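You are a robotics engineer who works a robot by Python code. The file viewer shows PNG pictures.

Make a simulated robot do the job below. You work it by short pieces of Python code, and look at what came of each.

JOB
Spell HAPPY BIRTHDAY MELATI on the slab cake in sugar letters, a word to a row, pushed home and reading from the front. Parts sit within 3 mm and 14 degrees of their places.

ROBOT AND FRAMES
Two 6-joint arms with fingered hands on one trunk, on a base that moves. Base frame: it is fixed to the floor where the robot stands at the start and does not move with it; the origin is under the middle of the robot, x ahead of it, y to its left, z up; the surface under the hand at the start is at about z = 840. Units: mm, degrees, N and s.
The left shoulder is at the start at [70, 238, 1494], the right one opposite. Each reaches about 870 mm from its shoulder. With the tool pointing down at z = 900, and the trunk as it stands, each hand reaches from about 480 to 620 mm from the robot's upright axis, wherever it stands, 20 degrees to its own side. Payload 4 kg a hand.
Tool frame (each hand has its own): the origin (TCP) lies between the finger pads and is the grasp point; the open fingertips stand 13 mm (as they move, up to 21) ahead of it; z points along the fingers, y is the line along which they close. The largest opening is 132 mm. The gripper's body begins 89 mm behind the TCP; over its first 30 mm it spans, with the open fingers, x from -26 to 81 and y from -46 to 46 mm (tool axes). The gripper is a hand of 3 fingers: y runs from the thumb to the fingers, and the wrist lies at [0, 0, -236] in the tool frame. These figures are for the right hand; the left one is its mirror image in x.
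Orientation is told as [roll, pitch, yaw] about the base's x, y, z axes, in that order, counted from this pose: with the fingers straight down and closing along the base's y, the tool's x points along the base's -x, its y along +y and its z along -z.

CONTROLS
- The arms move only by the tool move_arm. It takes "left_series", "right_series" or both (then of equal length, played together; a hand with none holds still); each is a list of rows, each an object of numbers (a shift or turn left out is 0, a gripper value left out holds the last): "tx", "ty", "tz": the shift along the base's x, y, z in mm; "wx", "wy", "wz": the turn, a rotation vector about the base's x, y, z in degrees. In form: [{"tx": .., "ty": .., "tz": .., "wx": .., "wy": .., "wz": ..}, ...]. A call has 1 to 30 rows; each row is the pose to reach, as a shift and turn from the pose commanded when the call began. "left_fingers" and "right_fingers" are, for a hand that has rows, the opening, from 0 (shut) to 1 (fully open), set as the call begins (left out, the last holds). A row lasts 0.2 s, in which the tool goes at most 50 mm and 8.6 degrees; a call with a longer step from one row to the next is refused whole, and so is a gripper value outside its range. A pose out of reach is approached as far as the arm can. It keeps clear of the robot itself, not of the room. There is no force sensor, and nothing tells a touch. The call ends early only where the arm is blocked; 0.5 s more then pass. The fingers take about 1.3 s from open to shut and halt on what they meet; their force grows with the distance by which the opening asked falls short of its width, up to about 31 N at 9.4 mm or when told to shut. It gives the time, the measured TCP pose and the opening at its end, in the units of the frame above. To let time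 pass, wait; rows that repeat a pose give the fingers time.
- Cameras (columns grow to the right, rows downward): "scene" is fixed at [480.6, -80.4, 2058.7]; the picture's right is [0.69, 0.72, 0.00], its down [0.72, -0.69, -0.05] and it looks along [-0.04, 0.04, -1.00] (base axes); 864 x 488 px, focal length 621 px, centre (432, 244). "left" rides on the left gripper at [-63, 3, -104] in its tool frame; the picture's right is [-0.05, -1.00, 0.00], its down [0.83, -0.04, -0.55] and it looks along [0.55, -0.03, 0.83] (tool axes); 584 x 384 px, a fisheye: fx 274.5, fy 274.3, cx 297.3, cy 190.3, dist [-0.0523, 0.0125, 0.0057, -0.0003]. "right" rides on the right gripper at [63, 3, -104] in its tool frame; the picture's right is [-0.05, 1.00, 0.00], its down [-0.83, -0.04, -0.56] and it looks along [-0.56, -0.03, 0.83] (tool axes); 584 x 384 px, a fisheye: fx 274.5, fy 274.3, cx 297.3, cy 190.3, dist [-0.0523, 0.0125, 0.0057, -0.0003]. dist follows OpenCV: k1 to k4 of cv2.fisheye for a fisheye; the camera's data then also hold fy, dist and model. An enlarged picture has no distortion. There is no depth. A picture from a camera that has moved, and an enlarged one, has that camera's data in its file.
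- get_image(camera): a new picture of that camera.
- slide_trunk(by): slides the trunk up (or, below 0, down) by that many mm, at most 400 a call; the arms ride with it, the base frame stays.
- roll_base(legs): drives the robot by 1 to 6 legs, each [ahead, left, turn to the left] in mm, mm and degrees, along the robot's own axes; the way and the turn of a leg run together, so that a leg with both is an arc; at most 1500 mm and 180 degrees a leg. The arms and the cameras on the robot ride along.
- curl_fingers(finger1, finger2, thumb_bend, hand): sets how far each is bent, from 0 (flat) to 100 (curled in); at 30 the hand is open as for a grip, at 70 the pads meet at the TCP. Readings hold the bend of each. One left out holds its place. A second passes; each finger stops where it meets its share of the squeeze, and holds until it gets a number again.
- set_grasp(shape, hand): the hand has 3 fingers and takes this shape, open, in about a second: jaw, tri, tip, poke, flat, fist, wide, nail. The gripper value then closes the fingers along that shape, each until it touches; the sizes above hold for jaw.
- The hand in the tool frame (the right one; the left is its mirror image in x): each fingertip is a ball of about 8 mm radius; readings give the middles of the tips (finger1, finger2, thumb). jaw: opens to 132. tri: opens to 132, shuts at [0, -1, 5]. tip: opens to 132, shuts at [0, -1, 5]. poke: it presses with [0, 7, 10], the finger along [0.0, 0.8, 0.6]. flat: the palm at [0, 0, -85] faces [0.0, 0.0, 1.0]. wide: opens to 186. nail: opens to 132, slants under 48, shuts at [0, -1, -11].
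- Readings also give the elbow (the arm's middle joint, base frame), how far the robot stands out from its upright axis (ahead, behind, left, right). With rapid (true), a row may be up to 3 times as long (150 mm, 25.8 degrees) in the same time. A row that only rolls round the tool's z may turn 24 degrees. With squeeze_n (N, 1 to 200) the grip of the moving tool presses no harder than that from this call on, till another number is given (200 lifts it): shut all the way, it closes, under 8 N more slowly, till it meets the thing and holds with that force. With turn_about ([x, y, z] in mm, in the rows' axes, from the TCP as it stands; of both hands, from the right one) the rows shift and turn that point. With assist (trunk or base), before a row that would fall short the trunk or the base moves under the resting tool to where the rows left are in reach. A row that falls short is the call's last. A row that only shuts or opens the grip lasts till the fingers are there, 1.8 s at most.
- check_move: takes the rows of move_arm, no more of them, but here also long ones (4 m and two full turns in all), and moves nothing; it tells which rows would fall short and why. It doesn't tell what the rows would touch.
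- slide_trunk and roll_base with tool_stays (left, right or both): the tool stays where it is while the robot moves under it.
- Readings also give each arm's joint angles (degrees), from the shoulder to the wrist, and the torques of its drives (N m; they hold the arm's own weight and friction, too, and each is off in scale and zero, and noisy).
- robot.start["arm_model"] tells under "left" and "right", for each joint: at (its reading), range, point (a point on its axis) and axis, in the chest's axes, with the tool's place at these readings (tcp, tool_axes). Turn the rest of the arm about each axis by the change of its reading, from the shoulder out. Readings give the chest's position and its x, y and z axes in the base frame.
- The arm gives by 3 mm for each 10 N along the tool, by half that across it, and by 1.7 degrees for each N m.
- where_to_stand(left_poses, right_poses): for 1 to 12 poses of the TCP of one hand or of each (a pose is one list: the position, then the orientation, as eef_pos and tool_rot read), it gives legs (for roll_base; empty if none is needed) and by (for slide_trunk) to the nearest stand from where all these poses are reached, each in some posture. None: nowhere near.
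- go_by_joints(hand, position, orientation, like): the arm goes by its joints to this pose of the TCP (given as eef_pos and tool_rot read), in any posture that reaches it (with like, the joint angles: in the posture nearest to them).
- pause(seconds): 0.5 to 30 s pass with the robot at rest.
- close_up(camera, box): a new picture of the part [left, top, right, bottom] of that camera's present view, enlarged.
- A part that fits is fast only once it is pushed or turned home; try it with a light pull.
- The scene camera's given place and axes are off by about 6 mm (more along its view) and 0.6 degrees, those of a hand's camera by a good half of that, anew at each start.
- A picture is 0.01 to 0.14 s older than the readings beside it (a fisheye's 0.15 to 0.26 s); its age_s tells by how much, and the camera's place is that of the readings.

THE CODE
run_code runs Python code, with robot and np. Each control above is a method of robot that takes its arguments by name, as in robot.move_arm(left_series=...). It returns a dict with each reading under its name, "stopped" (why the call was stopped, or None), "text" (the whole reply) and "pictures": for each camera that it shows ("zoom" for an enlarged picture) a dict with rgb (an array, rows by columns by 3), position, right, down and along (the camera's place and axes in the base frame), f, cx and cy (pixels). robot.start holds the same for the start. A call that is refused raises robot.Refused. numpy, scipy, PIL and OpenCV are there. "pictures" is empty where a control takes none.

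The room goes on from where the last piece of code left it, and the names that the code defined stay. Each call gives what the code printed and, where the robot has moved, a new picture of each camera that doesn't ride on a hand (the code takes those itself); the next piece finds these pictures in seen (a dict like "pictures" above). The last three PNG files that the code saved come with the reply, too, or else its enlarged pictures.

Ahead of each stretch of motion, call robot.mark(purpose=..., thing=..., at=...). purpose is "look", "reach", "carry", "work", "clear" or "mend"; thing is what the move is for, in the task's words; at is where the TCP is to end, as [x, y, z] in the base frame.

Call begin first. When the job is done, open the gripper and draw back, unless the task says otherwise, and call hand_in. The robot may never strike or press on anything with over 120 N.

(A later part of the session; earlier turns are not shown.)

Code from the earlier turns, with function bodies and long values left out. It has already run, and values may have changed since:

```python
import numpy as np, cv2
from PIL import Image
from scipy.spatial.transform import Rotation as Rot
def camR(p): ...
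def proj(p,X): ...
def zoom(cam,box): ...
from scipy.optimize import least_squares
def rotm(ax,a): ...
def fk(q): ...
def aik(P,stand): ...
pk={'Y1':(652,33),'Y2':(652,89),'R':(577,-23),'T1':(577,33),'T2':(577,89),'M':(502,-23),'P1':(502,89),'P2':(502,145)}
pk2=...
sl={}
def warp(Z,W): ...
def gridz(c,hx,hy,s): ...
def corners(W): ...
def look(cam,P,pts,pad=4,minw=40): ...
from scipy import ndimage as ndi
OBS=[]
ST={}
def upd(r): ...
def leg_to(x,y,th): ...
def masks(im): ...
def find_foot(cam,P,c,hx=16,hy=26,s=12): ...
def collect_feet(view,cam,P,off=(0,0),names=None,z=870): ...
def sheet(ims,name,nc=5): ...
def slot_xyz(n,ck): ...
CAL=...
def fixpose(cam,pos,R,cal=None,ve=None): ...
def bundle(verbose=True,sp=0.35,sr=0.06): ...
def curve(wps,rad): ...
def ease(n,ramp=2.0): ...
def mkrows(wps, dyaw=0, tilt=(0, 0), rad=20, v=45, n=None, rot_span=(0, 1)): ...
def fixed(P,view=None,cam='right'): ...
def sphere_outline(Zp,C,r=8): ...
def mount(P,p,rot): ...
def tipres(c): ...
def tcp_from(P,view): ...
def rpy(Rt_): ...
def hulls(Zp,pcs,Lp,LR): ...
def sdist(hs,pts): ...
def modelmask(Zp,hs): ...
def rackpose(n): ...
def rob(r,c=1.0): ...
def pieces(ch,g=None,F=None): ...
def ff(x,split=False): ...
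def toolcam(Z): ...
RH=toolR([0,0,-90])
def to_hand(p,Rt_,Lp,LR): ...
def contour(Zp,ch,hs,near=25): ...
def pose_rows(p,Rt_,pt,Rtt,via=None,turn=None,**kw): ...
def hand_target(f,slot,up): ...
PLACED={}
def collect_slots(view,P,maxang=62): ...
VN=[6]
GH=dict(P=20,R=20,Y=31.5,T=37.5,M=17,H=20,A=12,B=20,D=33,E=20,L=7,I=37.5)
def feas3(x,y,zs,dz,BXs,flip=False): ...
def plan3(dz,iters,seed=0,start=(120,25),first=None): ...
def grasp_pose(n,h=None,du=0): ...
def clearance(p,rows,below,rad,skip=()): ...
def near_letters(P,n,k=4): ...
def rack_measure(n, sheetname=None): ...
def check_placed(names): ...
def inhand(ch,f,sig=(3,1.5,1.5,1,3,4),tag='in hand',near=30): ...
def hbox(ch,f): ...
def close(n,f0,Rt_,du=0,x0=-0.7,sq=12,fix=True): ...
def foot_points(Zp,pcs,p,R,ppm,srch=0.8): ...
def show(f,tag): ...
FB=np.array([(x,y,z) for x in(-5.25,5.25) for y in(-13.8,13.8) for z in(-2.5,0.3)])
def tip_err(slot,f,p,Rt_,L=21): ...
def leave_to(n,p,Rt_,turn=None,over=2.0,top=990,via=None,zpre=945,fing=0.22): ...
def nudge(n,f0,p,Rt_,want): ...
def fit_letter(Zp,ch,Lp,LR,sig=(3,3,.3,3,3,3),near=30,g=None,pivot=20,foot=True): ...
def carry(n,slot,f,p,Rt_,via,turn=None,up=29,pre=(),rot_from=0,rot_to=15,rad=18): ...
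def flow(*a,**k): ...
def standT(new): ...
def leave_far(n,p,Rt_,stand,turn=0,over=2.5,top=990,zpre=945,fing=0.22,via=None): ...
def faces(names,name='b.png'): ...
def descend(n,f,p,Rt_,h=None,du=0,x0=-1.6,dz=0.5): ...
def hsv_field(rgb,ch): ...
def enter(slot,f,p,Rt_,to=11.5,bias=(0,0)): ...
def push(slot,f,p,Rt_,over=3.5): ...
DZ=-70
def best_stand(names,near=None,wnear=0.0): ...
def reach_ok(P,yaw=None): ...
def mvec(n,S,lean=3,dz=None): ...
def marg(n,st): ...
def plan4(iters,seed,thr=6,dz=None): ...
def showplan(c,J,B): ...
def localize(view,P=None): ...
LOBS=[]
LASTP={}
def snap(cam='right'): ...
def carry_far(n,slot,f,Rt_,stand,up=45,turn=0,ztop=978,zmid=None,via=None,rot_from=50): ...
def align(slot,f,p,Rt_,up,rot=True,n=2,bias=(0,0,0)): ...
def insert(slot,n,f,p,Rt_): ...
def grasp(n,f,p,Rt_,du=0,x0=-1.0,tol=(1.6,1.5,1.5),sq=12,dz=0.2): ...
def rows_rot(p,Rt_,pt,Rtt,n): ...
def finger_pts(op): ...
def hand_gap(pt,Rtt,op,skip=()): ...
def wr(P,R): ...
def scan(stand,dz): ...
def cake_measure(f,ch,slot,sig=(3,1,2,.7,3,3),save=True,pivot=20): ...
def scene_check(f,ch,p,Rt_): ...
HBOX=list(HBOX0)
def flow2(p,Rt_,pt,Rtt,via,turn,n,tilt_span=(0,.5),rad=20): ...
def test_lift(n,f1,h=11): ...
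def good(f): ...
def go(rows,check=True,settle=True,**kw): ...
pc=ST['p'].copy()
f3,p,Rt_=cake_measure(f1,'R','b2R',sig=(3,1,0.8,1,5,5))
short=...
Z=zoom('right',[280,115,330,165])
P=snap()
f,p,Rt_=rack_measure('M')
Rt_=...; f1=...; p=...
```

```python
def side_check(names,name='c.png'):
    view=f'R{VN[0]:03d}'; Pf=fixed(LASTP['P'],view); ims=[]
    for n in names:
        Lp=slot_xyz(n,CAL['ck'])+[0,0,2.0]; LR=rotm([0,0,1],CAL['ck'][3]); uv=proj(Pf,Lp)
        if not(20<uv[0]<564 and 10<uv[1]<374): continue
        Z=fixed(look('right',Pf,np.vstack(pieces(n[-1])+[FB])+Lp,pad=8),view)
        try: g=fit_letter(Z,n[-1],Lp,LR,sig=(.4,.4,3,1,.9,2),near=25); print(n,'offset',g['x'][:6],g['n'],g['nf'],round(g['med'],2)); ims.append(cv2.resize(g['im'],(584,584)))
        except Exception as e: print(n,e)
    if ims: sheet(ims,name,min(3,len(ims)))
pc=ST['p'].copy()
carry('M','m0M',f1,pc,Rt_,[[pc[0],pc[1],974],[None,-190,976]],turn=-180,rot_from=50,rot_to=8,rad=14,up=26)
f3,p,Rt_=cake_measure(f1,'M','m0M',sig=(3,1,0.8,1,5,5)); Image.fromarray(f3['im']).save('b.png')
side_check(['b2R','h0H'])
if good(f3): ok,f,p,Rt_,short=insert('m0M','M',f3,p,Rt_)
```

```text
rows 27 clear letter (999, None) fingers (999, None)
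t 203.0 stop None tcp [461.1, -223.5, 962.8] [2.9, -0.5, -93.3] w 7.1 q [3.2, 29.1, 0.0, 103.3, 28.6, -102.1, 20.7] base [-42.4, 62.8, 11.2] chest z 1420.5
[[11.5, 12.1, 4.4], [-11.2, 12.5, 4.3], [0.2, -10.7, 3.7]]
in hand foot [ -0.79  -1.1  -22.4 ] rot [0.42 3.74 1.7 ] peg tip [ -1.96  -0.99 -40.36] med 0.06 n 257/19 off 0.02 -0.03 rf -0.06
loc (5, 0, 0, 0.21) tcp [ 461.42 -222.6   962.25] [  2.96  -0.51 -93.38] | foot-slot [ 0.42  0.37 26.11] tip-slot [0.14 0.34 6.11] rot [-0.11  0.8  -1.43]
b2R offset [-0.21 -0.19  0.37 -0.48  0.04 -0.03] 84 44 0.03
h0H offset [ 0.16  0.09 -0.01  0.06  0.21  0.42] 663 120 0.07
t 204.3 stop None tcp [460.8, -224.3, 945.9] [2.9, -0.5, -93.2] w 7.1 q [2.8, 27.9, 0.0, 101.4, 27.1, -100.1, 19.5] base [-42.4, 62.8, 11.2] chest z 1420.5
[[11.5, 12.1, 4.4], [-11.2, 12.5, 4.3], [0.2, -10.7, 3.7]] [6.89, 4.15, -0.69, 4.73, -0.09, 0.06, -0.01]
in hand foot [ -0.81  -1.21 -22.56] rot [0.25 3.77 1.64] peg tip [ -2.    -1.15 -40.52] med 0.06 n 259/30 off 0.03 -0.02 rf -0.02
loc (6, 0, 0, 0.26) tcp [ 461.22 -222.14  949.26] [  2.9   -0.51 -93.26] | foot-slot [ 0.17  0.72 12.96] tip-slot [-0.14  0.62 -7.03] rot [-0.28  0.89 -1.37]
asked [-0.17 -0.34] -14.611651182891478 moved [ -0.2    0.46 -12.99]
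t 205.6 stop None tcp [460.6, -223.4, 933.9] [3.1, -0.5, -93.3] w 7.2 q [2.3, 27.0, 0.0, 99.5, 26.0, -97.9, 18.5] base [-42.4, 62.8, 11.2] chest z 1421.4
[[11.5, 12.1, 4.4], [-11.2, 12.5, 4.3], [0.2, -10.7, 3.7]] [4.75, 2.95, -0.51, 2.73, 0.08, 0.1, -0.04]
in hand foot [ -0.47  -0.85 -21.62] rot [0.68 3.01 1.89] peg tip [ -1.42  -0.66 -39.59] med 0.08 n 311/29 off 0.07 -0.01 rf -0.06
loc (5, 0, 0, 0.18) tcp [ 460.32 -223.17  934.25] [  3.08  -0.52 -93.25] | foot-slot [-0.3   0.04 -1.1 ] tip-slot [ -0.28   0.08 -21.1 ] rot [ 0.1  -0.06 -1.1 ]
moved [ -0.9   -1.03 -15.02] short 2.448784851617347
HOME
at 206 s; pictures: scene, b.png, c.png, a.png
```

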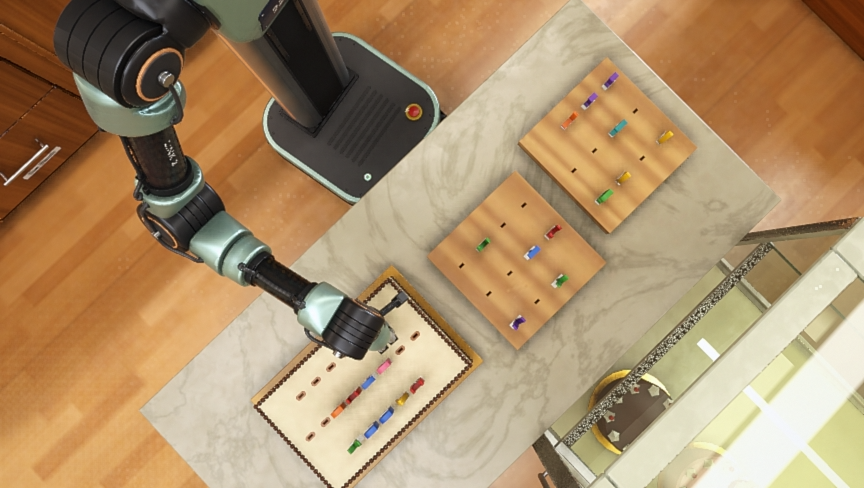

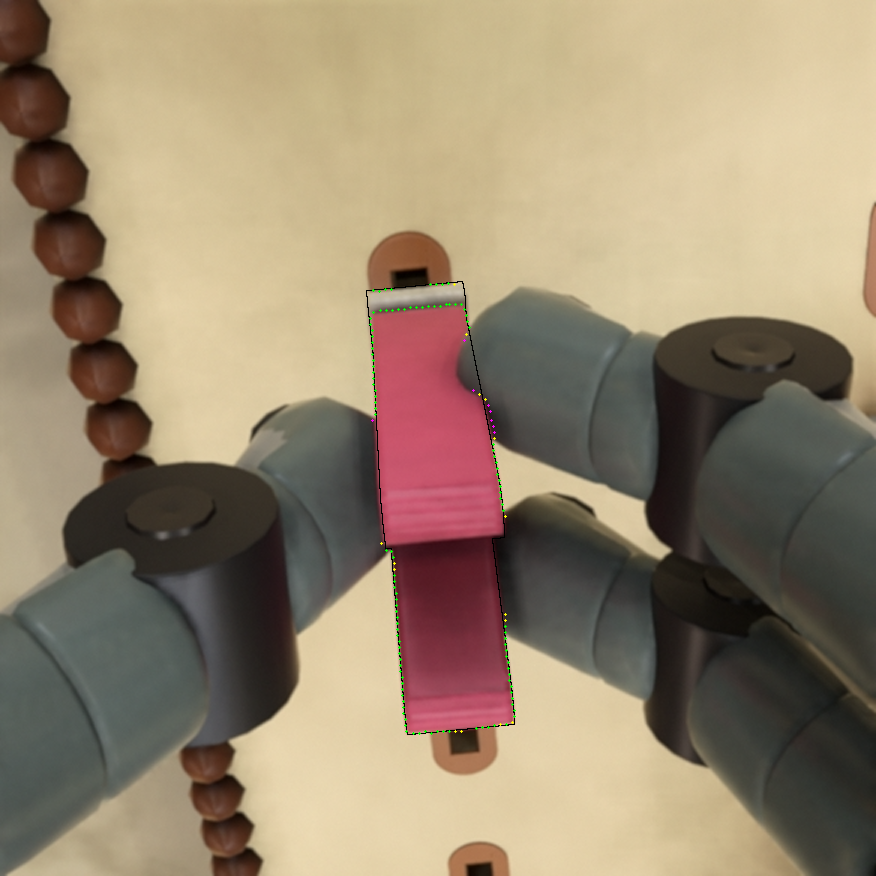

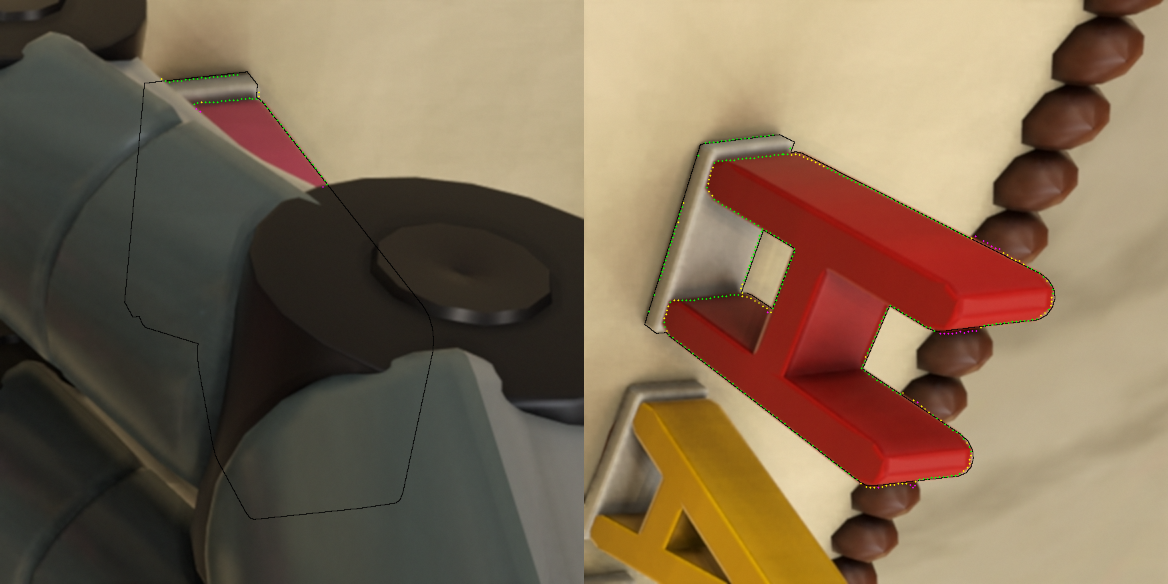

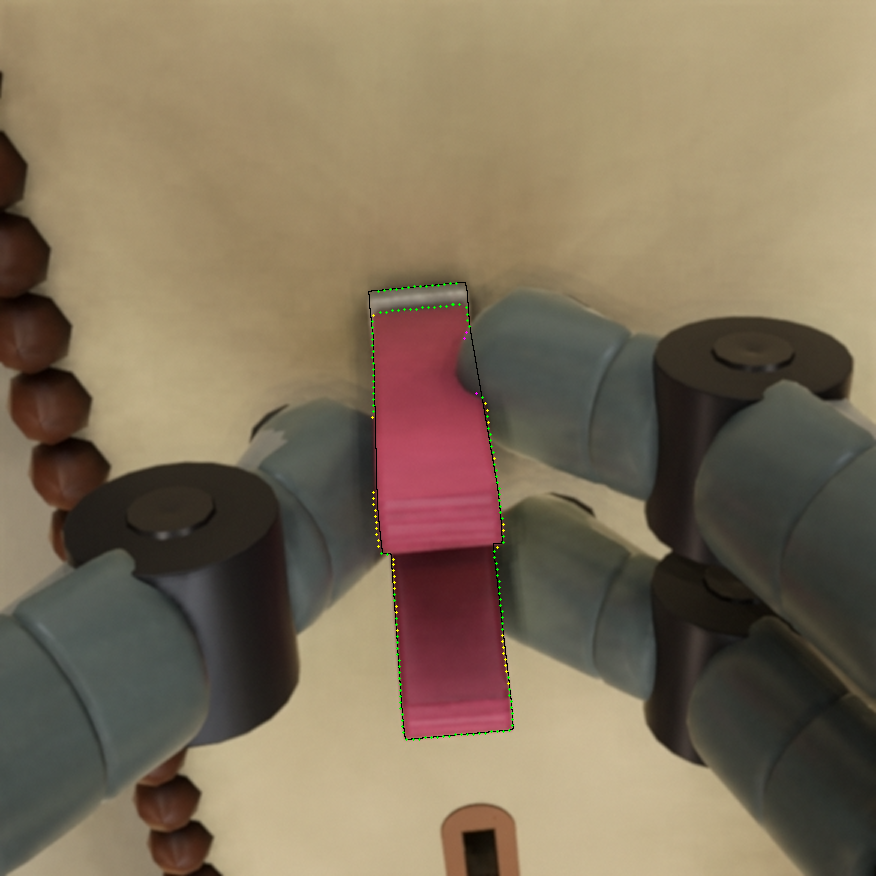

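```python
for c in sorted([plan4(3000,s,thr=3) for s in range(5)],key=lambda t:t[0])[:4]: showplan(*c)
pt,Rtt=grasp_pose('T2'); pp=pt.copy(); pp[2]=945
rows=flow(p,Rt_,pp,Rtt,via=[[p[0],p[1],992],[pt[0]-20,pt[1]-60,978]],turn=180,rot_from=40,rot_to=5,acc=8)
e1=dict(rows[-1]); e1['tz']-=32; e1['ty']+=3; e2=dict(rows[-1]); e2['tz']+=55
print(len(rows),robot.check_move(right_series=rows+[e1,e2])['text'])
```

```text
3753 moves 7
A1>m3A (-36, 240, 55); I2>b1I (-36, 240, 55)(-51, 320, 15); B>b0B (-51, 320, 15); E>m1E (-57, 360, 20)(-43, 360, 10); A3>b6A (-43, 360, 10)(-21, 120, 15); Y2>b7Y (-21, 120, 15); I1>m5I (-36, 180, 55); L>m2L (-36, 180, 55)(-43, 120, 10); T2>m4T (-43, 120, 10)
3775 moves 7
I2>m5I (-36, 180, 55); I1>b1I (-36, 180, 55)(-21, 120, 15); Y2>b7Y (-21, 120, 15); A1>m3A (-36, 240, 55); E>m1E (-36, 240, 55)(-43, 360, 10); L>m2L (-51, 380, 15)(-13, 340, 10); B>b0B (-13, 340, 10); A3>b6A (-13, 340, 10)(-43, 120, 10); T2>m4T (-43, 120, 10)
3775 moves 7
I1>m5I (-36, 180, 55); I2>b1I (-36, 180, 55)(-21, 120, 15); Y2>b7Y (-21, 120, 15); A1>m3A (-36, 240, 55); E>m1E (-36, 240, 55)(-43, 360, 10); L>m2L (-51, 380, 15)(-13, 340, 10); B>b0B (-13, 340, 10); A3>b6A (-13, 340, 10)(-43, 120, 10); T2>m4T (-43, 120, 10)
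3777 moves 7
I2>m5I (-36, 180, 55); E>m1E (-36, 180, 55)(-43, 120, 10); T2>m4T (-43, 120, 10); A1>m3A (-36, 240, 55); I1>b1I (-36, 240, 55)(-51, 320, 15); L>m2L (-27, 360, 20)(-13, 340, 10); B>b0B (-13, 340, 10); A3>b6A (-13, 340, 10)(-21, 120, 15); Y2>b7Y (-21, 120, 15)
26 every row is in reach
right fingertips at the last pose, as now bent (base frame): [[558.0, 65.0, 991.0], [557.0, 89.0, 991.0], [580.0, 77.0, 992.0]]
at 206 s; pictures: scene
```

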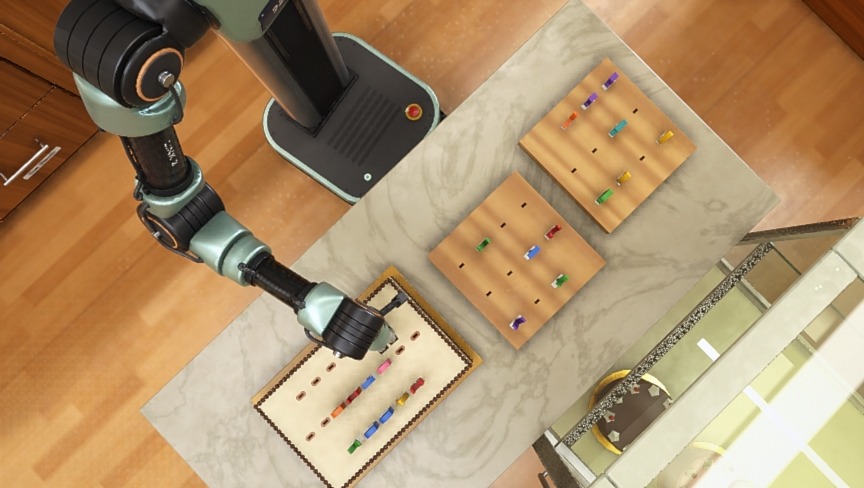

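```python
leave_to('T2',p,Rt_,turn=180,over=short,top=992)
check_placed(['m0M'])
f,p,Rt_=rack_measure('T2')
f1,p,Rt_=grasp('T2',f,p,Rt_,x0=-0.8,tol=(1.5,1.0,0.9),dz=-0.3)
f2=test_lift('T2',f1)
```

```text
rows 28 (11.3, 'm0M')
t 211.7 stop None tcp [568.2, 77.7, 942.3] [0.0, 0.1, 90.0] w 29.8 q [39.2, -14.4, 0.0, 51.9, -11.2, -91.9, -160.0] base [-42.4, 62.8, 11.2] chest z 1420.5
m0M [ 0.16  0.36  0.    0.3  -0.27 -1.11  0.05  0.01] 102 0.07
rack foot [  0.01  -0.5  -70.06] rot [-0.48  0.03  0.16] peg tip [  0.    -0.65 -88.06] med 0.04 n 392/142 off -0.02 0.12 rf 0.10
loc (0, 7, 0, 0.29) [-1.51 -0.34  0.    0.   -0.    0.01] tcp [568.55  77.61 942.72] [-0.01  0.23 89.83] fit shift [-0.12 -0.47 -0.22 -0.24  0.04 -0.01]
t 212.9 stop None tcp [569.5, 78.1, 914.9] [0.0, 0.1, 89.8] w 29.8 q [40.2, -13.8, 0.0, 45.1, -10.6, -86.2, -159.0] base [-42.4, 62.8, 11.2] chest z 1420.5
rack foot [ -0.19  -0.13 -42.95] rot [-0.25 -0.01  0.25] peg tip [ -0.19  -0.21 -60.95] med 0.03 n 429/143 off -0.01 0.11 rf 0.07
loc (0, 7, 0, 0.39) [-0.53 -0.66 -0.08 -0.   -0.   -0.01] tcp [568.38  77.81 915.67] [-0.02  0.11 89.8 ] fit shift [-0.17 -0.53 -0.17 -0.14  0.01  0.05]
t 214.4 stop None tcp [569.3, 78.0, 915.0] [0.0, 0.1, 89.8] w 8.1 q [40.2, -13.8, 0.0, 45.3, -10.5, -86.2, -159.0] base [-42.4, 62.8, 11.2] chest z 1420.5
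[[12.1, 9.7, 5.0], [-12.5, 12.0, 4.1], [0.0, -13.2, 4.3]]
shut foot [ -0.37   0.33 -42.84] rot [-0.13 -1.17  4.5 ] peg tip [ -0.     0.3  -60.84] med 0.06 n 220/107 off -0.02 0.12 rf 0.07
t 215.8 stop None tcp [569.4, 77.8, 925.5] [0.0, 0.1, 89.8] w 9.0 q [39.6, -14.0, 0.0, 48.1, -10.8, -88.5, -159.4] base [-42.4, 62.8, 11.2] chest z 1420.5
[[12.3, 10.1, 4.6], [-13.0, 11.8, 4.4], [-0.6, -11.8, 2.8]]
half out foot [ -0.17   0.19 -41.83] rot [-0.21 -0.52  4.41] peg tip [ -0.     0.14 -59.83] med 0.06 n 164/108 off 0.01 0.12 rf 0.12
at 216 s; pictures: scene, a.png, b.png
```

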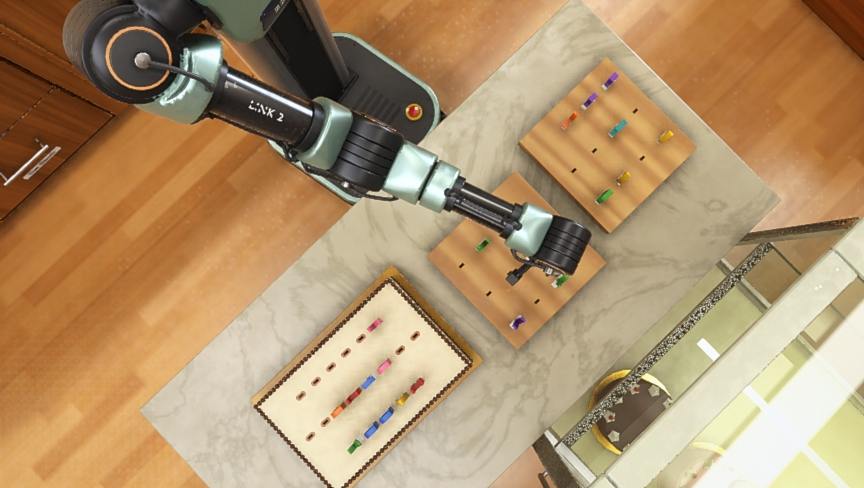

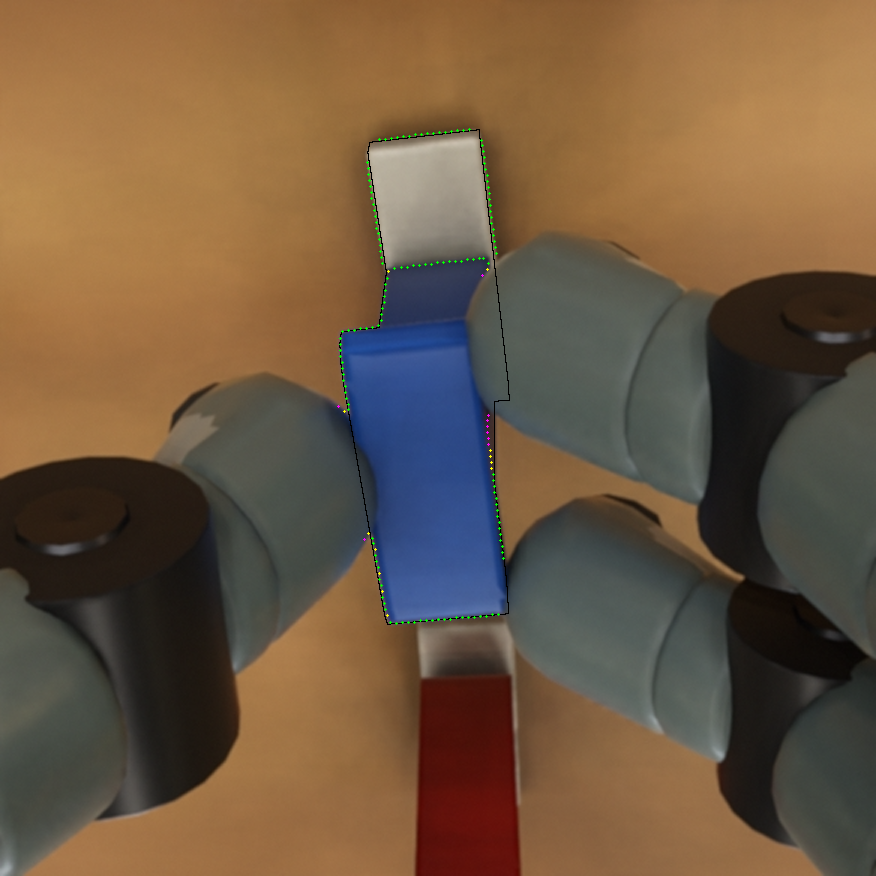

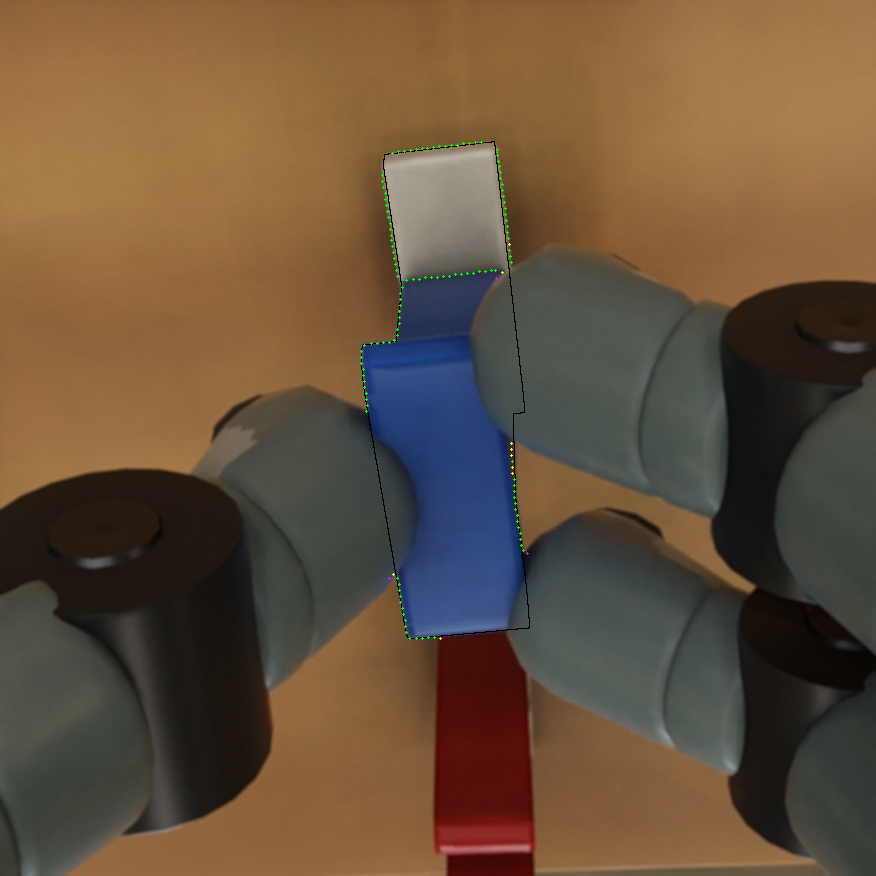

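```python
pc=ST['p'].copy()
carry('T2','m4T',f2,pc,Rt_,[[pc[0],pc[1],1000],[494,-170,1002],[492,-290,998]],turn=-180,rot_from=55,rot_to=30,rad=14,up=26)
f3,p,Rt_=cake_measure(f2,'T','m4T',sig=(3,1,0.8,1,5,5)); Image.fromarray(f3['im']).save('b.png')
side_check(['b2R','b3T','b4H','b5D'])
if good(f3): ok,f,p,Rt_,short=insert('m4T','T2',f3,p,Rt_)
```

```text
rows 28 clear letter (999, None) fingers (999, None)
t 221.8 stop None tcp [460.1, -375.5, 983.2] [-0.6, 0.0, -94.5] w 9.0 q [-1.5, 56.5, 0.0, 90.5, 56.6, -89.3, 16.2] base [-42.4, 62.8, 11.2] chest z 1420.8
[[12.3, 10.1, 4.6], [-13.0, 11.8, 4.4], [-0.6, -11.8, 2.8]]
in hand foot [ -1.97  -0.09 -42.06] rot [-0.5   2.25  4.37] peg tip [ -2.67  -0.27 -60.04] med 0.05 n 139/80 off -0.01 0.03 rf 0.04
loc (2, 0, 0, 0.15) tcp [ 460.09 -374.28  982.97] [ -0.74  -0.06 -94.65] | foot-slot [-3.2   0.9  27.21] tip-slot [-4.25  0.76  7.24] rot [-0.42  3.01 -0.03]
b3T offset [ 0.24  0.57  0.59 -0.1   0.03 -0.09] 586 421 0.03
b4H offset [ 0.53 -0.03 -0.93 -0.3   0.02  0.24] 574 184 0.03
b5D offset [ 0.5  -0.97 -1.44 -0.93  0.14 -0.16] 492 188 0.07
t 222.8 stop None tcp [460.6, -377.6, 980.3] [2.3, 0.7, -94.7] w 9.0 q [-5.5, 59.4, 0.0, 92.3, 59.3, -83.1, 17.7] base [-42.4, 62.8, 11.2] chest z 1420.8
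[[12.3, 10.1, 4.6], [-13.0, 11.8, 4.4], [-0.6, -11.8, 2.8]]
in hand foot [ -2.09  -0.08 -42.06] rot [-0.44  2.35  4.41] peg tip [ -2.82  -0.24 -60.05] med 0.05 n 140/81 off -0.04 0.00 rf -0.00
loc (2, 0, 0, 0.51) tcp [ 460.5  -375.79  979.7 ] [  2.31   0.81 -94.56] | foot-slot [-0.46 -0.09 23.85] tip-slot [-0.46  0.01  3.85] rot [0.29 0.   0.08]
t 224.1 stop None tcp [461.8, -377.9, 967.2] [2.4, 0.9, -94.5] w 9.0 q [-4.7, 57.0, 0.0, 90.5, 57.2, -83.1, 16.1] base [-42.4, 62.8, 11.2] chest z 1420.8
[[12.3, 10.1, 4.6], [-13.0, 11.8, 4.4], [-0.6, -11.8, 2.8]] [5.61, 8.5, -0.54, 2.41, -0.09, 0.1, 0.0]
in hand foot [ -2.11  -0.19 -42.17] rot [-0.5   2.35  4.47] peg tip [ -2.84  -0.37 -60.15] med 0.06 n 141/81 off -0.04 0.03 rf 0.05
loc (2, 0, 0, 0.12) tcp [ 461.15 -375.58  967.66] [  2.24   0.86 -94.54] | foot-slot [ 0.12  0.06 11.71] tip-slot [ 0.1   0.15 -8.29] rot [0.28 0.06 0.17]
asked [0.46 0.  ] -12.351842415614328 moved [  0.65   0.22 -12.03]
t 225.4 stop None tcp [459.9, -378.1, 953.0] [2.4, 0.8, -94.7] w 9.1 q [-3.7, 54.3, 0.0, 88.5, 54.7, -82.8, 14.4] base [-42.4, 62.8, 11.2] chest z 1420.1
[[12.3, 10.1, 4.6], [-13.0, 11.8, 4.4], [0.4, -10.0, 2.9]] [4.75, 7.13, -0.65, 2.05, -0.06, 0.05, -0.02]
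in hand foot [ -2.49  -0.35 -41.22] rot [-0.69  2.96  4.26] peg tip [ -3.41  -0.6  -59.2 ] med 0.06 n 140/82 off -0.02 0.07 rf 0.03
loc (2, 0, 0, 0.19) tcp [ 461.89 -375.    954.1 ] [  2.4    0.75 -94.57] | foot-slot [ 0.51  0.38 -0.92] tip-slot [  0.33   0.37 -20.92] rot [-0.01  0.53 -0.08]
moved [  0.74   0.57 -13.56] short 2.6509191623953257
HOME
at 225 s; pictures: scene, b.png, c.png, a.png
```

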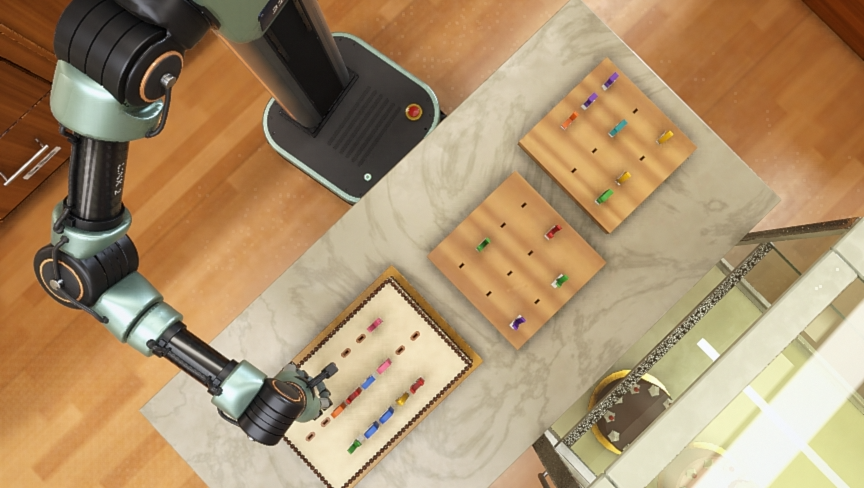

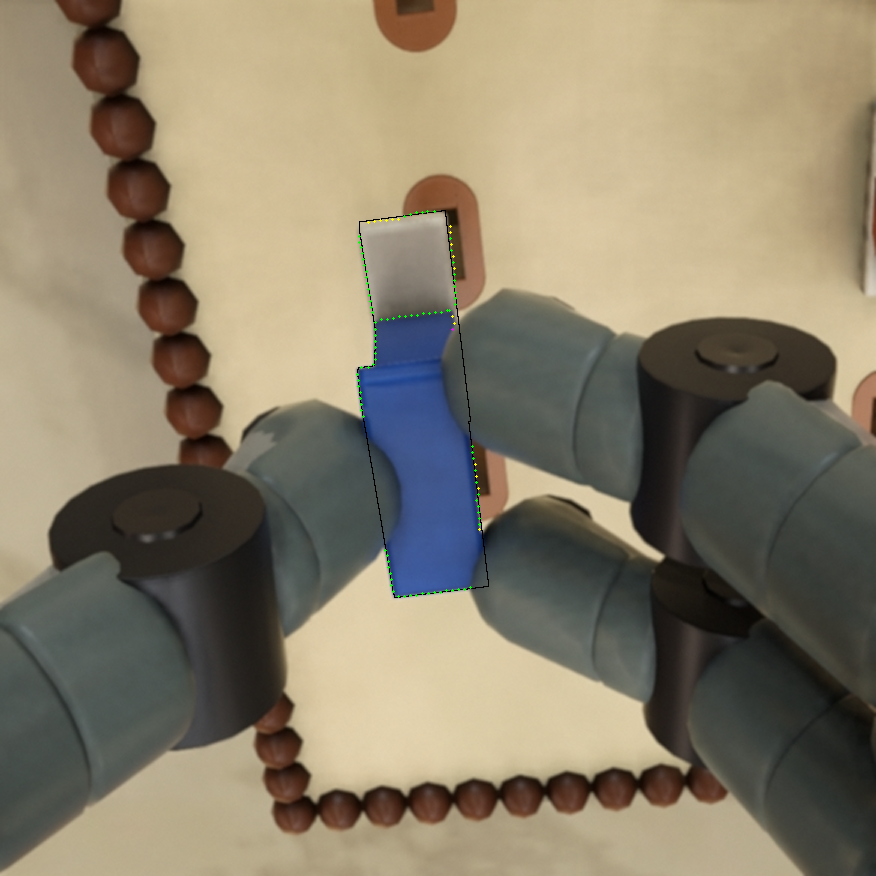

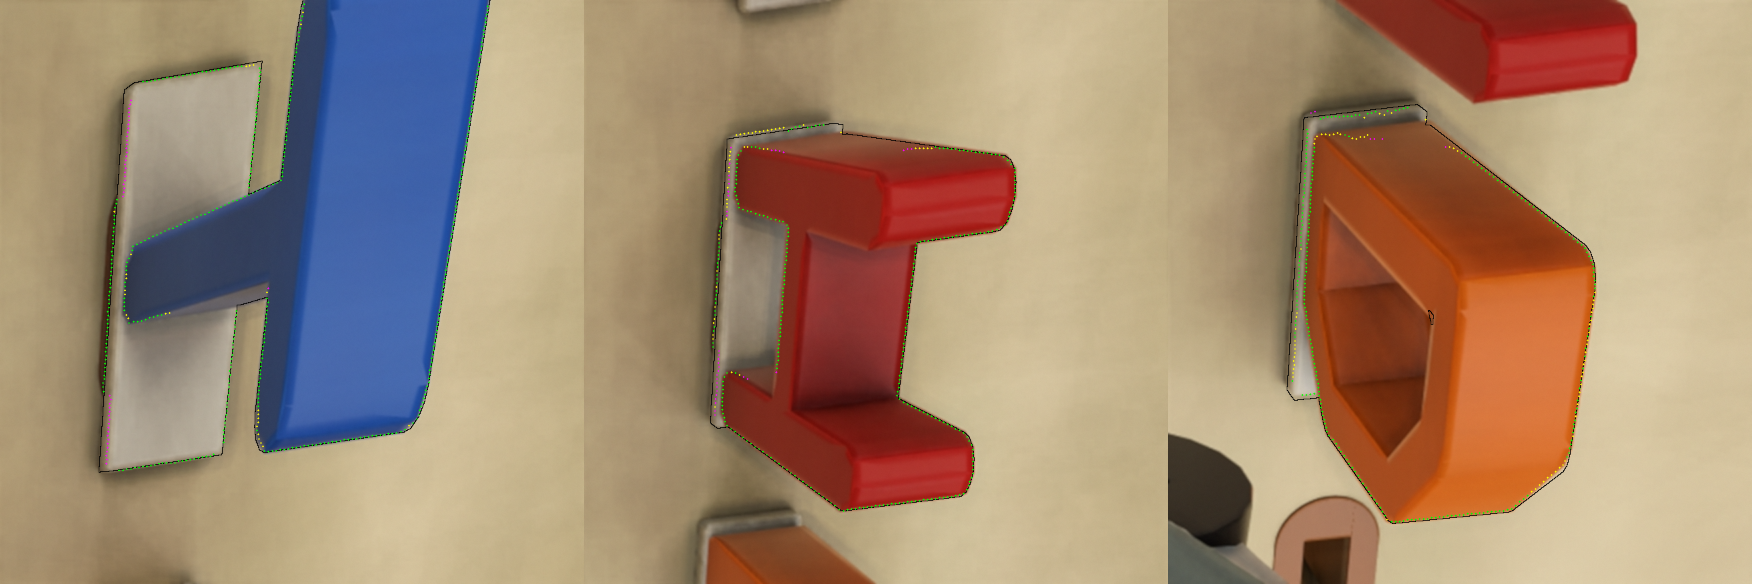

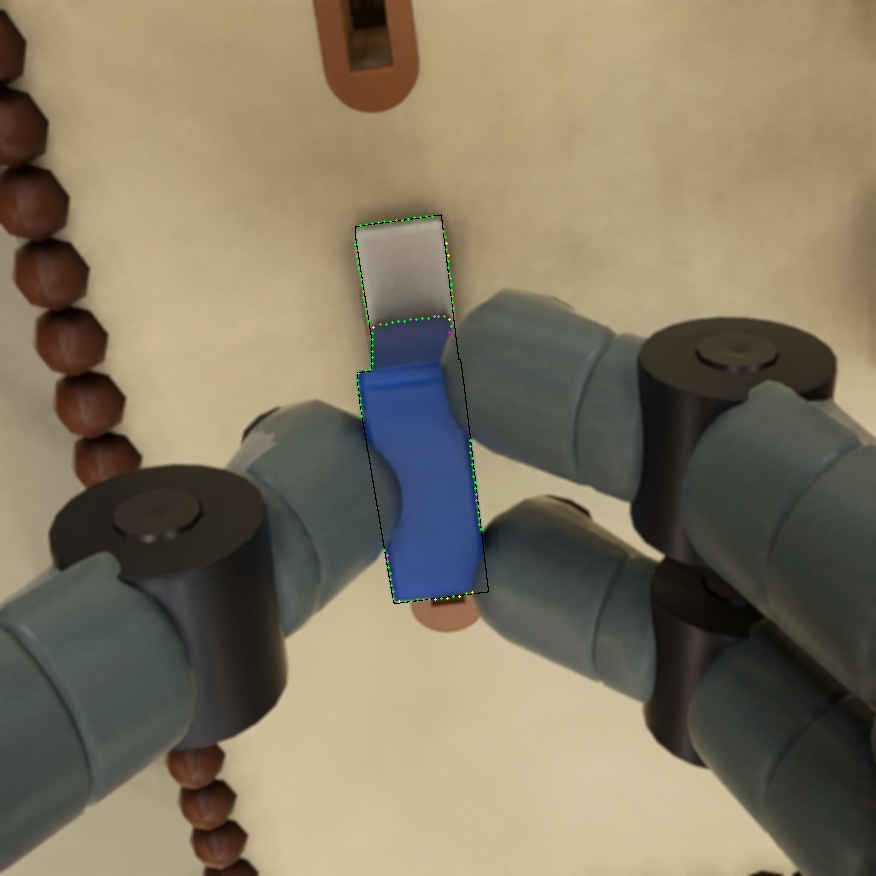

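```python
def collect_collars(view,P,dbg=None):
    Pf=fixed(P); have={o[2] for o in OBS if o[0]==view}; s=12
    for n in sl:
        if n in PLACED or n in have: continue
        c=slot_xyz(n,CAL['ck']); d=c-Pf['position']; uv=proj(Pf,c)
        if np.hypot(*d[:2])>1.2*-d[2] or not(25<uv[0]<559 and 5<uv[1]<370): continue
        W=gridz(c,11,17,s); Zf=fixed(look('right',Pf,corners(W),pad=6)); im=warp(Zf,W); f=ndi.gaussian_filter(im.astype(float),(1,1,0))+2; R,G,B_=f[...,0],f[...,1],f[...,2]
        F=G/R; col=(F<0.8)&(F>0.53)&(B_/R>0.24)&(B_/R<0.66)&(B_<G); cake=(F>0.84)&(F<0.99)&(B_/R>0.55)&(B_/R<0.84)&(R>95)
        b=col&~ndi.binary_erosion(col,border_value=1)&ndi.binary_dilation(ndi.binary_erosion(cake,iterations=2),iterations=6)&ndi.binary_dilation(ndi.binary_erosion(col,iterations=5),iterations=8)
        ii,jj=np.nonzero(b); q=W[ii,jj,:2]-c[:2]
        def sd(o): v=q-o; v[:,1]-=np.clip(v[:,1],-5,5); return np.hypot(*v.T)-5.45,v
        if len(q)<60: continue
        o=np.zeros(2)
        for cc in (1.0,0.2): o=least_squares(lambda o: rob(sd(o)[0],cc),o).x
        r,v=sd(o); k=abs(r)<0.25; nn=v[k]/np.linalg.norm(v[k],axis=1)[:,None]; ev=np.linalg.eigvalsh(nn.T@nn) if k.sum() else [0,0]
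        if k.sum()<60 or ev[0]<18 or k.mean()<0.6: continue
        dd=c+[o[0],o[1],0]-Zf['position']; LOBS.append((view,P['position'].copy(),camR(P),camR(Zf).T@dd/np.linalg.norm(dd),c,0.15))
        if dbg is not None: im=im.copy(); im[ii[k],jj[k]]=(0,255,0); dbg.append(im); print(n,'collar',o,k.sum(),ev)
def collect_letters(view,P,skip=(),dbg=None,maxn=4):
    Pf=fixed(P); cand=[]
    for n in PLACED:
        if n in skip: continue
        Lp=slot_xyz(n,CAL['ck'])+[0,0,2.0]; uv=proj(Pf,Lp+[0,0,15])
        if 60<uv[0]<524 and 22<uv[1]<150: cand.append((np.linalg.norm(Lp-Pf['position']),n,Lp))
    k=0
    for _,n,Lp in sorted(cand):
        Z=fixed(look('right',Pf,np.vstack(pieces(n[-1])+[FB])+Lp,pad=12))
        try: g=fit_letter(Z,n[-1],Lp,rotm([0,0,1],CAL['ck'][3]),sig=(3,3,.05,.2,.2,2),near=60)
        except Exception: continue
        if dbg is not None: print(n,g['x'][:6],g['n'],round(g['med'],2))
        if g['n']<280 or g['med']>0.085: continue
        X=Lp+[0,0,20]; dd=X+np.r_[g['x'][:2],0]-Z['position']; LOBS.append((view,P['position'].copy(),camR(P),camR(Z).T@dd/np.linalg.norm(dd),X,0.4)); k+=1
        if k>=maxn: break
def cake_measure(f,ch,slot,sig=(3,1,2,.7,3,3),save=True,pivot=20):
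    VN[0]+=1; view=f'R{VN[0]:03d}'; P=snap(); ns=len(collect_slots(view,P))
    if ns<4: collect_collars(view,P)
    if ns<3: collect_letters(view,P,skip=(slot,))
    q=localize(view)
    p,Rt_=tcp_from(P,view); g=fit_letter(toolcam(zoom('right',HBOX)),ch,f['p'],f['R'],sig=sig,pivot=pivot); show(g,'in hand')
    A=Rt_@RH.T; Lp=p+A@g['p']; LR=A@g['R']; s0=slot_xyz(slot,CAL['ck'])
    print('loc',q,'tcp',p,rpy(Rt_),'| foot-slot',Lp+LR@[0,0,-3]-s0,'tip-slot',Lp+LR@[0,0,-23]-s0,'rot',Rot.from_matrix(rotm([0,0,1],-CAL['ck'][3])@LR).as_rotvec(degrees=True))
    if save: Image.fromarray(g['im']).save('a.png')
    if q[0]+q[2]<2: print('FEW LANDMARKS'); g['med']=9
    return g,p,Rt_
P=snap(); dbg=[]; collect_collars('test',P,dbg); print(localize('test'),tcp_from(P,'test')[0]); 
collect_letters('test2',P,skip=('m4T',),dbg=[]); print(localize('test2'),tcp_from(P,'test2')[0],'ref',p)
if dbg: sheet(dbg,'b.png',len(dbg))
_mvec=mvec
def mvec(n,S,lean=3,dz=None):
    S=np.atleast_2d(np.array(S,float)); m=_mvec(n,S,lean,dz)
    if n in sl: x,y,_=slot_xyz(n,CAL['ck']); m=np.where(aik(np.tile([x,y,950],(len(S),1)),(S[:,0],S[:,1],S[:,2],DZ))['pit']<-30,-50,m)
    return m
for c in sorted([plan4(3000,s,thr=4) for s in range(5)],key=lambda t:t[0])[:4]: showplan(*c)
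```

```text
m2L collar [-0.15 -2.96] 606 [182.89 423.11]
m3A collar [-0.17 -2.93] 609 [184.47 424.53]
m5I collar [-0.17 -2.95] 156 [63.56 92.44]
(0, 0, 3, 0.13) [ 461.87 -375.01  954.11]
b4H [ 0.14 -2.83 -0.02 -0.24 -0.05  0.42] 564 0.05
b5D [-0.11 -3.35 -0.01 -0.23  0.21 -0.58] 486 0.08
h2P [ 0.33 -3.29  0.   -0.17  0.06  0.83] 209 0.11
h3P [ 0.63 -2.77 -0.   -0.18  0.09 -0.27] 289 0.11
(0, 0, 2, 0.33) [ 462.03 -375.23  953.43] ref [ 461.89 -375.    954.1 ]
4525 moves 10
I1>m5I (-70, 260, 40)(-43, 220, 10); L>m2L (-27, 360, 20)(-13, 340, 10); B>b0B (-13, 340, 10); A3>m3A (-13, 340, 10)(-5, 300, 5); E>m1E (-57, 360, 20)(-43, 360, 10); I2>b1I (-57, 400, 20)(-21, 380, 15); A1>b6A (-21, 380, 15)(-21, 120, 15); Y2>b7Y (-21, 120, 15)
4525 moves 10
I1>m5I (-70, 260, 40)(-43, 220, 10); L>m2L (-27, 360, 20)(-13, 340, 10); B>b0B (-13, 340, 10); A3>m3A (-13, 340, 10)(-5, 300, 5); E>m1E (-57, 360, 20)(-43, 360, 10); I2>b1I (-57, 400, 20)(-21, 380, 15); A1>b6A (-21, 380, 15)(-21, 120, 15); Y2>b7Y (-21, 120, 15)
4528 moves 10
I1>m5I (-70, 260, 40)(-43, 220, 10); E>m1E (-57, 360, 20)(-43, 360, 10); I2>b1I (-57, 400, 20)(-21, 380, 15); A1>m3A (-21, 380, 15)(-5, 300, 5); L>m2L (-27, 360, 20)(-13, 340, 10); B>b0B (-13, 340, 10); A3>b6A (-13, 340, 10)(-21, 120, 15); Y2>b7Y (-21, 120, 15)
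4660 moves 10
I1>m5I (-70, 260, 40)(-43, 220, 10); L>m2L (-27, 360, 20)(-13, 340, 10); B>b0B (-13, 340, 10); A3>b6A (-13, 340, 10)(-21, 120, 15); Y2>b7Y (-21, 120, 15); E>m1E (-62, 300, 25)(-43, 360, 10); I2>b1I (-57, 400, 20)(-21, 380, 15); A1>m3A (-21, 380, 15)(-5, 300, 5)
at 225 s; pictures: b.png
```

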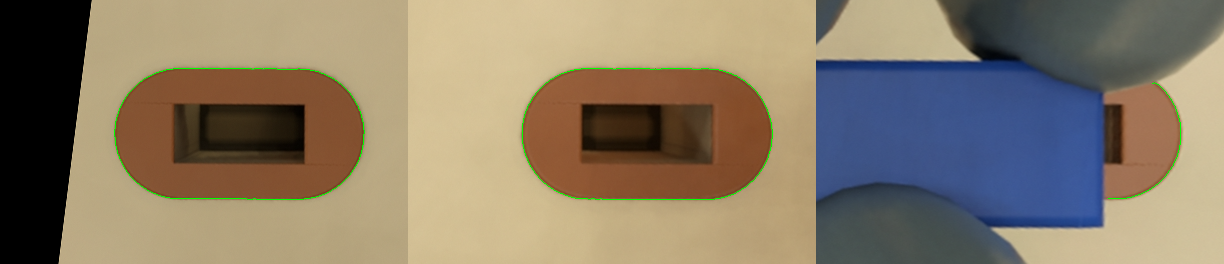

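```python
names=[k for k,v in globals().items() if callable(v) and getattr(v,'__module__',None) in (None,'__main__',globals().get('__name__')) and hasattr(v,'__code__')]
print(names)
print(GH)
P=robot.get_image(camera='scene')['pictures']['scene']
Image.fromarray(P['rgb']).save('s.png')
```

```text
['camR', 'proj', 'ray', 'onz', 'onx', 'tri', 'rect', 'zoom', 'mosaic', 'm_ray', 'M1', 'M2', 'rotm', 'fk', 'toolR', 'ik', 'axes', 'aik', 'margin', 'search', 'feas', 'plan', 'bxof', 'feas2', 'plan2', 'look', 'warp', 'gridz', 'gridx', 'corners', 'edge_sub', 'find_slot', 'upd', 'leg_to', 'masks', 'find_foot', 'collect_feet', 'sheet', 'snap', 'slot_xyz', 'fixpose', 'bundle', 'curve', 'ease', 'mkrows', 'go', 'fixed', 'sphere_outline', 'mount', 'tipres', 'tcp_from', 'rpy', 'pose_rows', 'pieces', 'hulls', 'sdist', 'modelmask', 'hsv_field', 'contour', 'fit_letter', 'rackpose', 'rob', 'ff', 'toolcam', 'to_hand', 'show', 'hand_target', 'collect_slots', 'localize', 'cake_measure', 'feas3', 'plan3', 'flow', 'clearance', 'grasp_pose', 'near_letters', 'rack_measure', 'check_placed', 'descend', 'inhand', 'hbox', 'close', 'carry', 'foot_points', 'align', 'tip_err', 'leave_to', 'nudge', '_flow', 'enter', 'push', 'standT', 'leave_far', 'faces', 'grasp', '_hf', 'insert', 'marg', 'best_stand', 'reach_ok', 'mvec', 'plan4', 'showplan', 'carry_far', 'rows_rot', 'finger_pts', 'hand_gap', 'wr', 'scan', 'scene_check', 'flow2', 'test_lift', 'good', 'side_check', 'collect_collars', 'collect_letters', '_mvec']
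{'P': 20, 'R': 21.2, 'Y': 31, 'T': 38.0, 'M': 18.5, 'H': 20.3, 'A': 11.2, 'B': 20.3, 'D': 33.7, 'E': 38.3, 'L': 7.0, 'I': 38.5}
at 225 s; pictures: s.png
```

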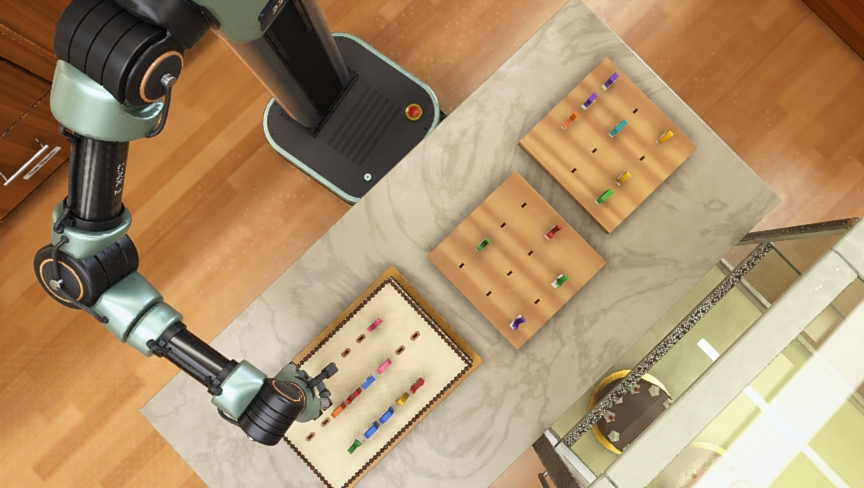

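```python
for n,s in [('I1',(-70,260,40)),('m5I',(-43,220,10)),('m5I',(-34,30,7.5)),('L',(-27,360,20)),('m2L',(-13,340,10)),('B',(-13,340,10)),('b0B',(-13,340,10)),('A3',(-13,340,10)),('m3A',(-5,300,5)),('E',(-57,360,20)),('m1E',(-43,360,10)),('I2',(-57,400,20)),('b1I',(-21,380,15)),('A1',(-21,380,15)),('b6A',(-21,120,15)),('Y2',(-21,120,15)),('b7Y',(-21,120,15))]:
    print(n,s,round(marg(n,s),1))
print({n:slot_xyz(n,CAL['ck']).round(1) for n in sl if n not in PLACED})
print(pk,pk2)
```

```text
I1 (-70, 260, 40) 21.7
m5I (-43, 220, 10) 10.5
m5I (-34, 30, 7.5) 33.5
L (-27, 360, 20) 17.7
m2L (-13, 340, 10) 4.9
B (-13, 340, 10) 42.2
b0B (-13, 340, 10) 34.6
A3 (-13, 340, 10) 10.5
m3A (-5, 300, 5) 14.1
E (-57, 360, 20) 24.0
m1E (-43, 360, 10) 9.2
I2 (-57, 400, 20) 16.1
b1I (-21, 380, 15) 5.0
A1 (-21, 380, 15) 8.6
b6A (-21, 120, 15) 9.5
Y2 (-21, 120, 15) 8.8
b7Y (-21, 120, 15) 4.7
{'b0B': array([ 526.9, -186.9,  910.7]), 'b1I': array([ 526.7, -224.6,  910.7]), 'b6A': array([ 525.9, -413.1,  910.7]), 'b7Y': array([ 525.8, -450.8,  910.7]), 'm1E': array([ 461.1, -262. ,  910.7]), 'm2L': array([ 460.9, -299.7,  910.7]), 'm3A': array([ 460.8, -337.4,  910.7]), 'm5I': array([ 460.4, -412.8,  910.7])}
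{'Y1': (652, 33), 'Y2': (652, 89), 'R': (577, -23), 'T1': (577, 33), 'T2': (577, 89), 'M': (502, -23), 'P1': (502, 89), 'P2': (502, 145)} {'A1': (594, 422), 'A2': (594, 366), 'A3': (594, 310), 'B': (594, 254), 'D': (519, 422), 'E': (519, 366), 'H1': (519, 310), 'H2': (519, 254), 'I1': (443, 422), 'I2': (443, 366), 'L': (443, 310)}
at 225 s; pictures: none, as the robot has not moved
```

```python
r=leave_far('I1',p,Rt_,(-70,260,40),over=short,top=996)
print(r['stopped'],ST['p'],ST['rot'],ST['base'])
f,p,Rt_=rack_measure('I1')
check_placed(['m4T','m0M'])
```

```text
rows 15 (12.5, 'm0M') (17.0, 'I1') [477.35 -45.42 945.  ]
t 228.9 stop None tcp [476.8, -46.6, 944.7] [0.0, -0.2, -118.4] w 28.3 q [14.3, -5.1, 0.0, 92.5, -5.3, -106.9, 39.3] base [-42.4, 62.8, 11.2] chest z 1421.4
t 231.4 stop None tcp [438.1, 412.7, 945.1] [0.0, -0.2, -90.1] w 28.3 q [14.3, -5.1, 0.0, 92.6, -5.2, -106.9, 39.3] base [-71.2, 260.2, 39.5] chest z 1420.7
None [438.1 412.7 945.1] [  0.   -0.2 -90.1] [-71.2 260.2  39.5]
rack foot [ -1.67   5.8  -72.33] rot [ 0.66  0.04 -0.21] peg tip [ -1.68   6.01 -90.33] med 0.04 n 397/85 off 0.08 0.02 rf 0.18
loc (0, 5, 0, 0.24) [ 2.64 -2.74 -0.16 -0.04 -0.03  0.02] tcp [440.3  409.96 945.58] [ -0.07  -0.23 -89.95] fit shift [-0.01 -0.24  0.25  0.43  0.12 -0.16]
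m4T [ 0.42 -0.03  0.   -0.57 -0.09 -0.22  0.03  0.02] 92 0.06
m0M [ 0.15  0.33  0.    0.19 -0.23 -0.99  0.05  0.01] 102 0.07
at 231 s; pictures: scene, a.png, b.png
```

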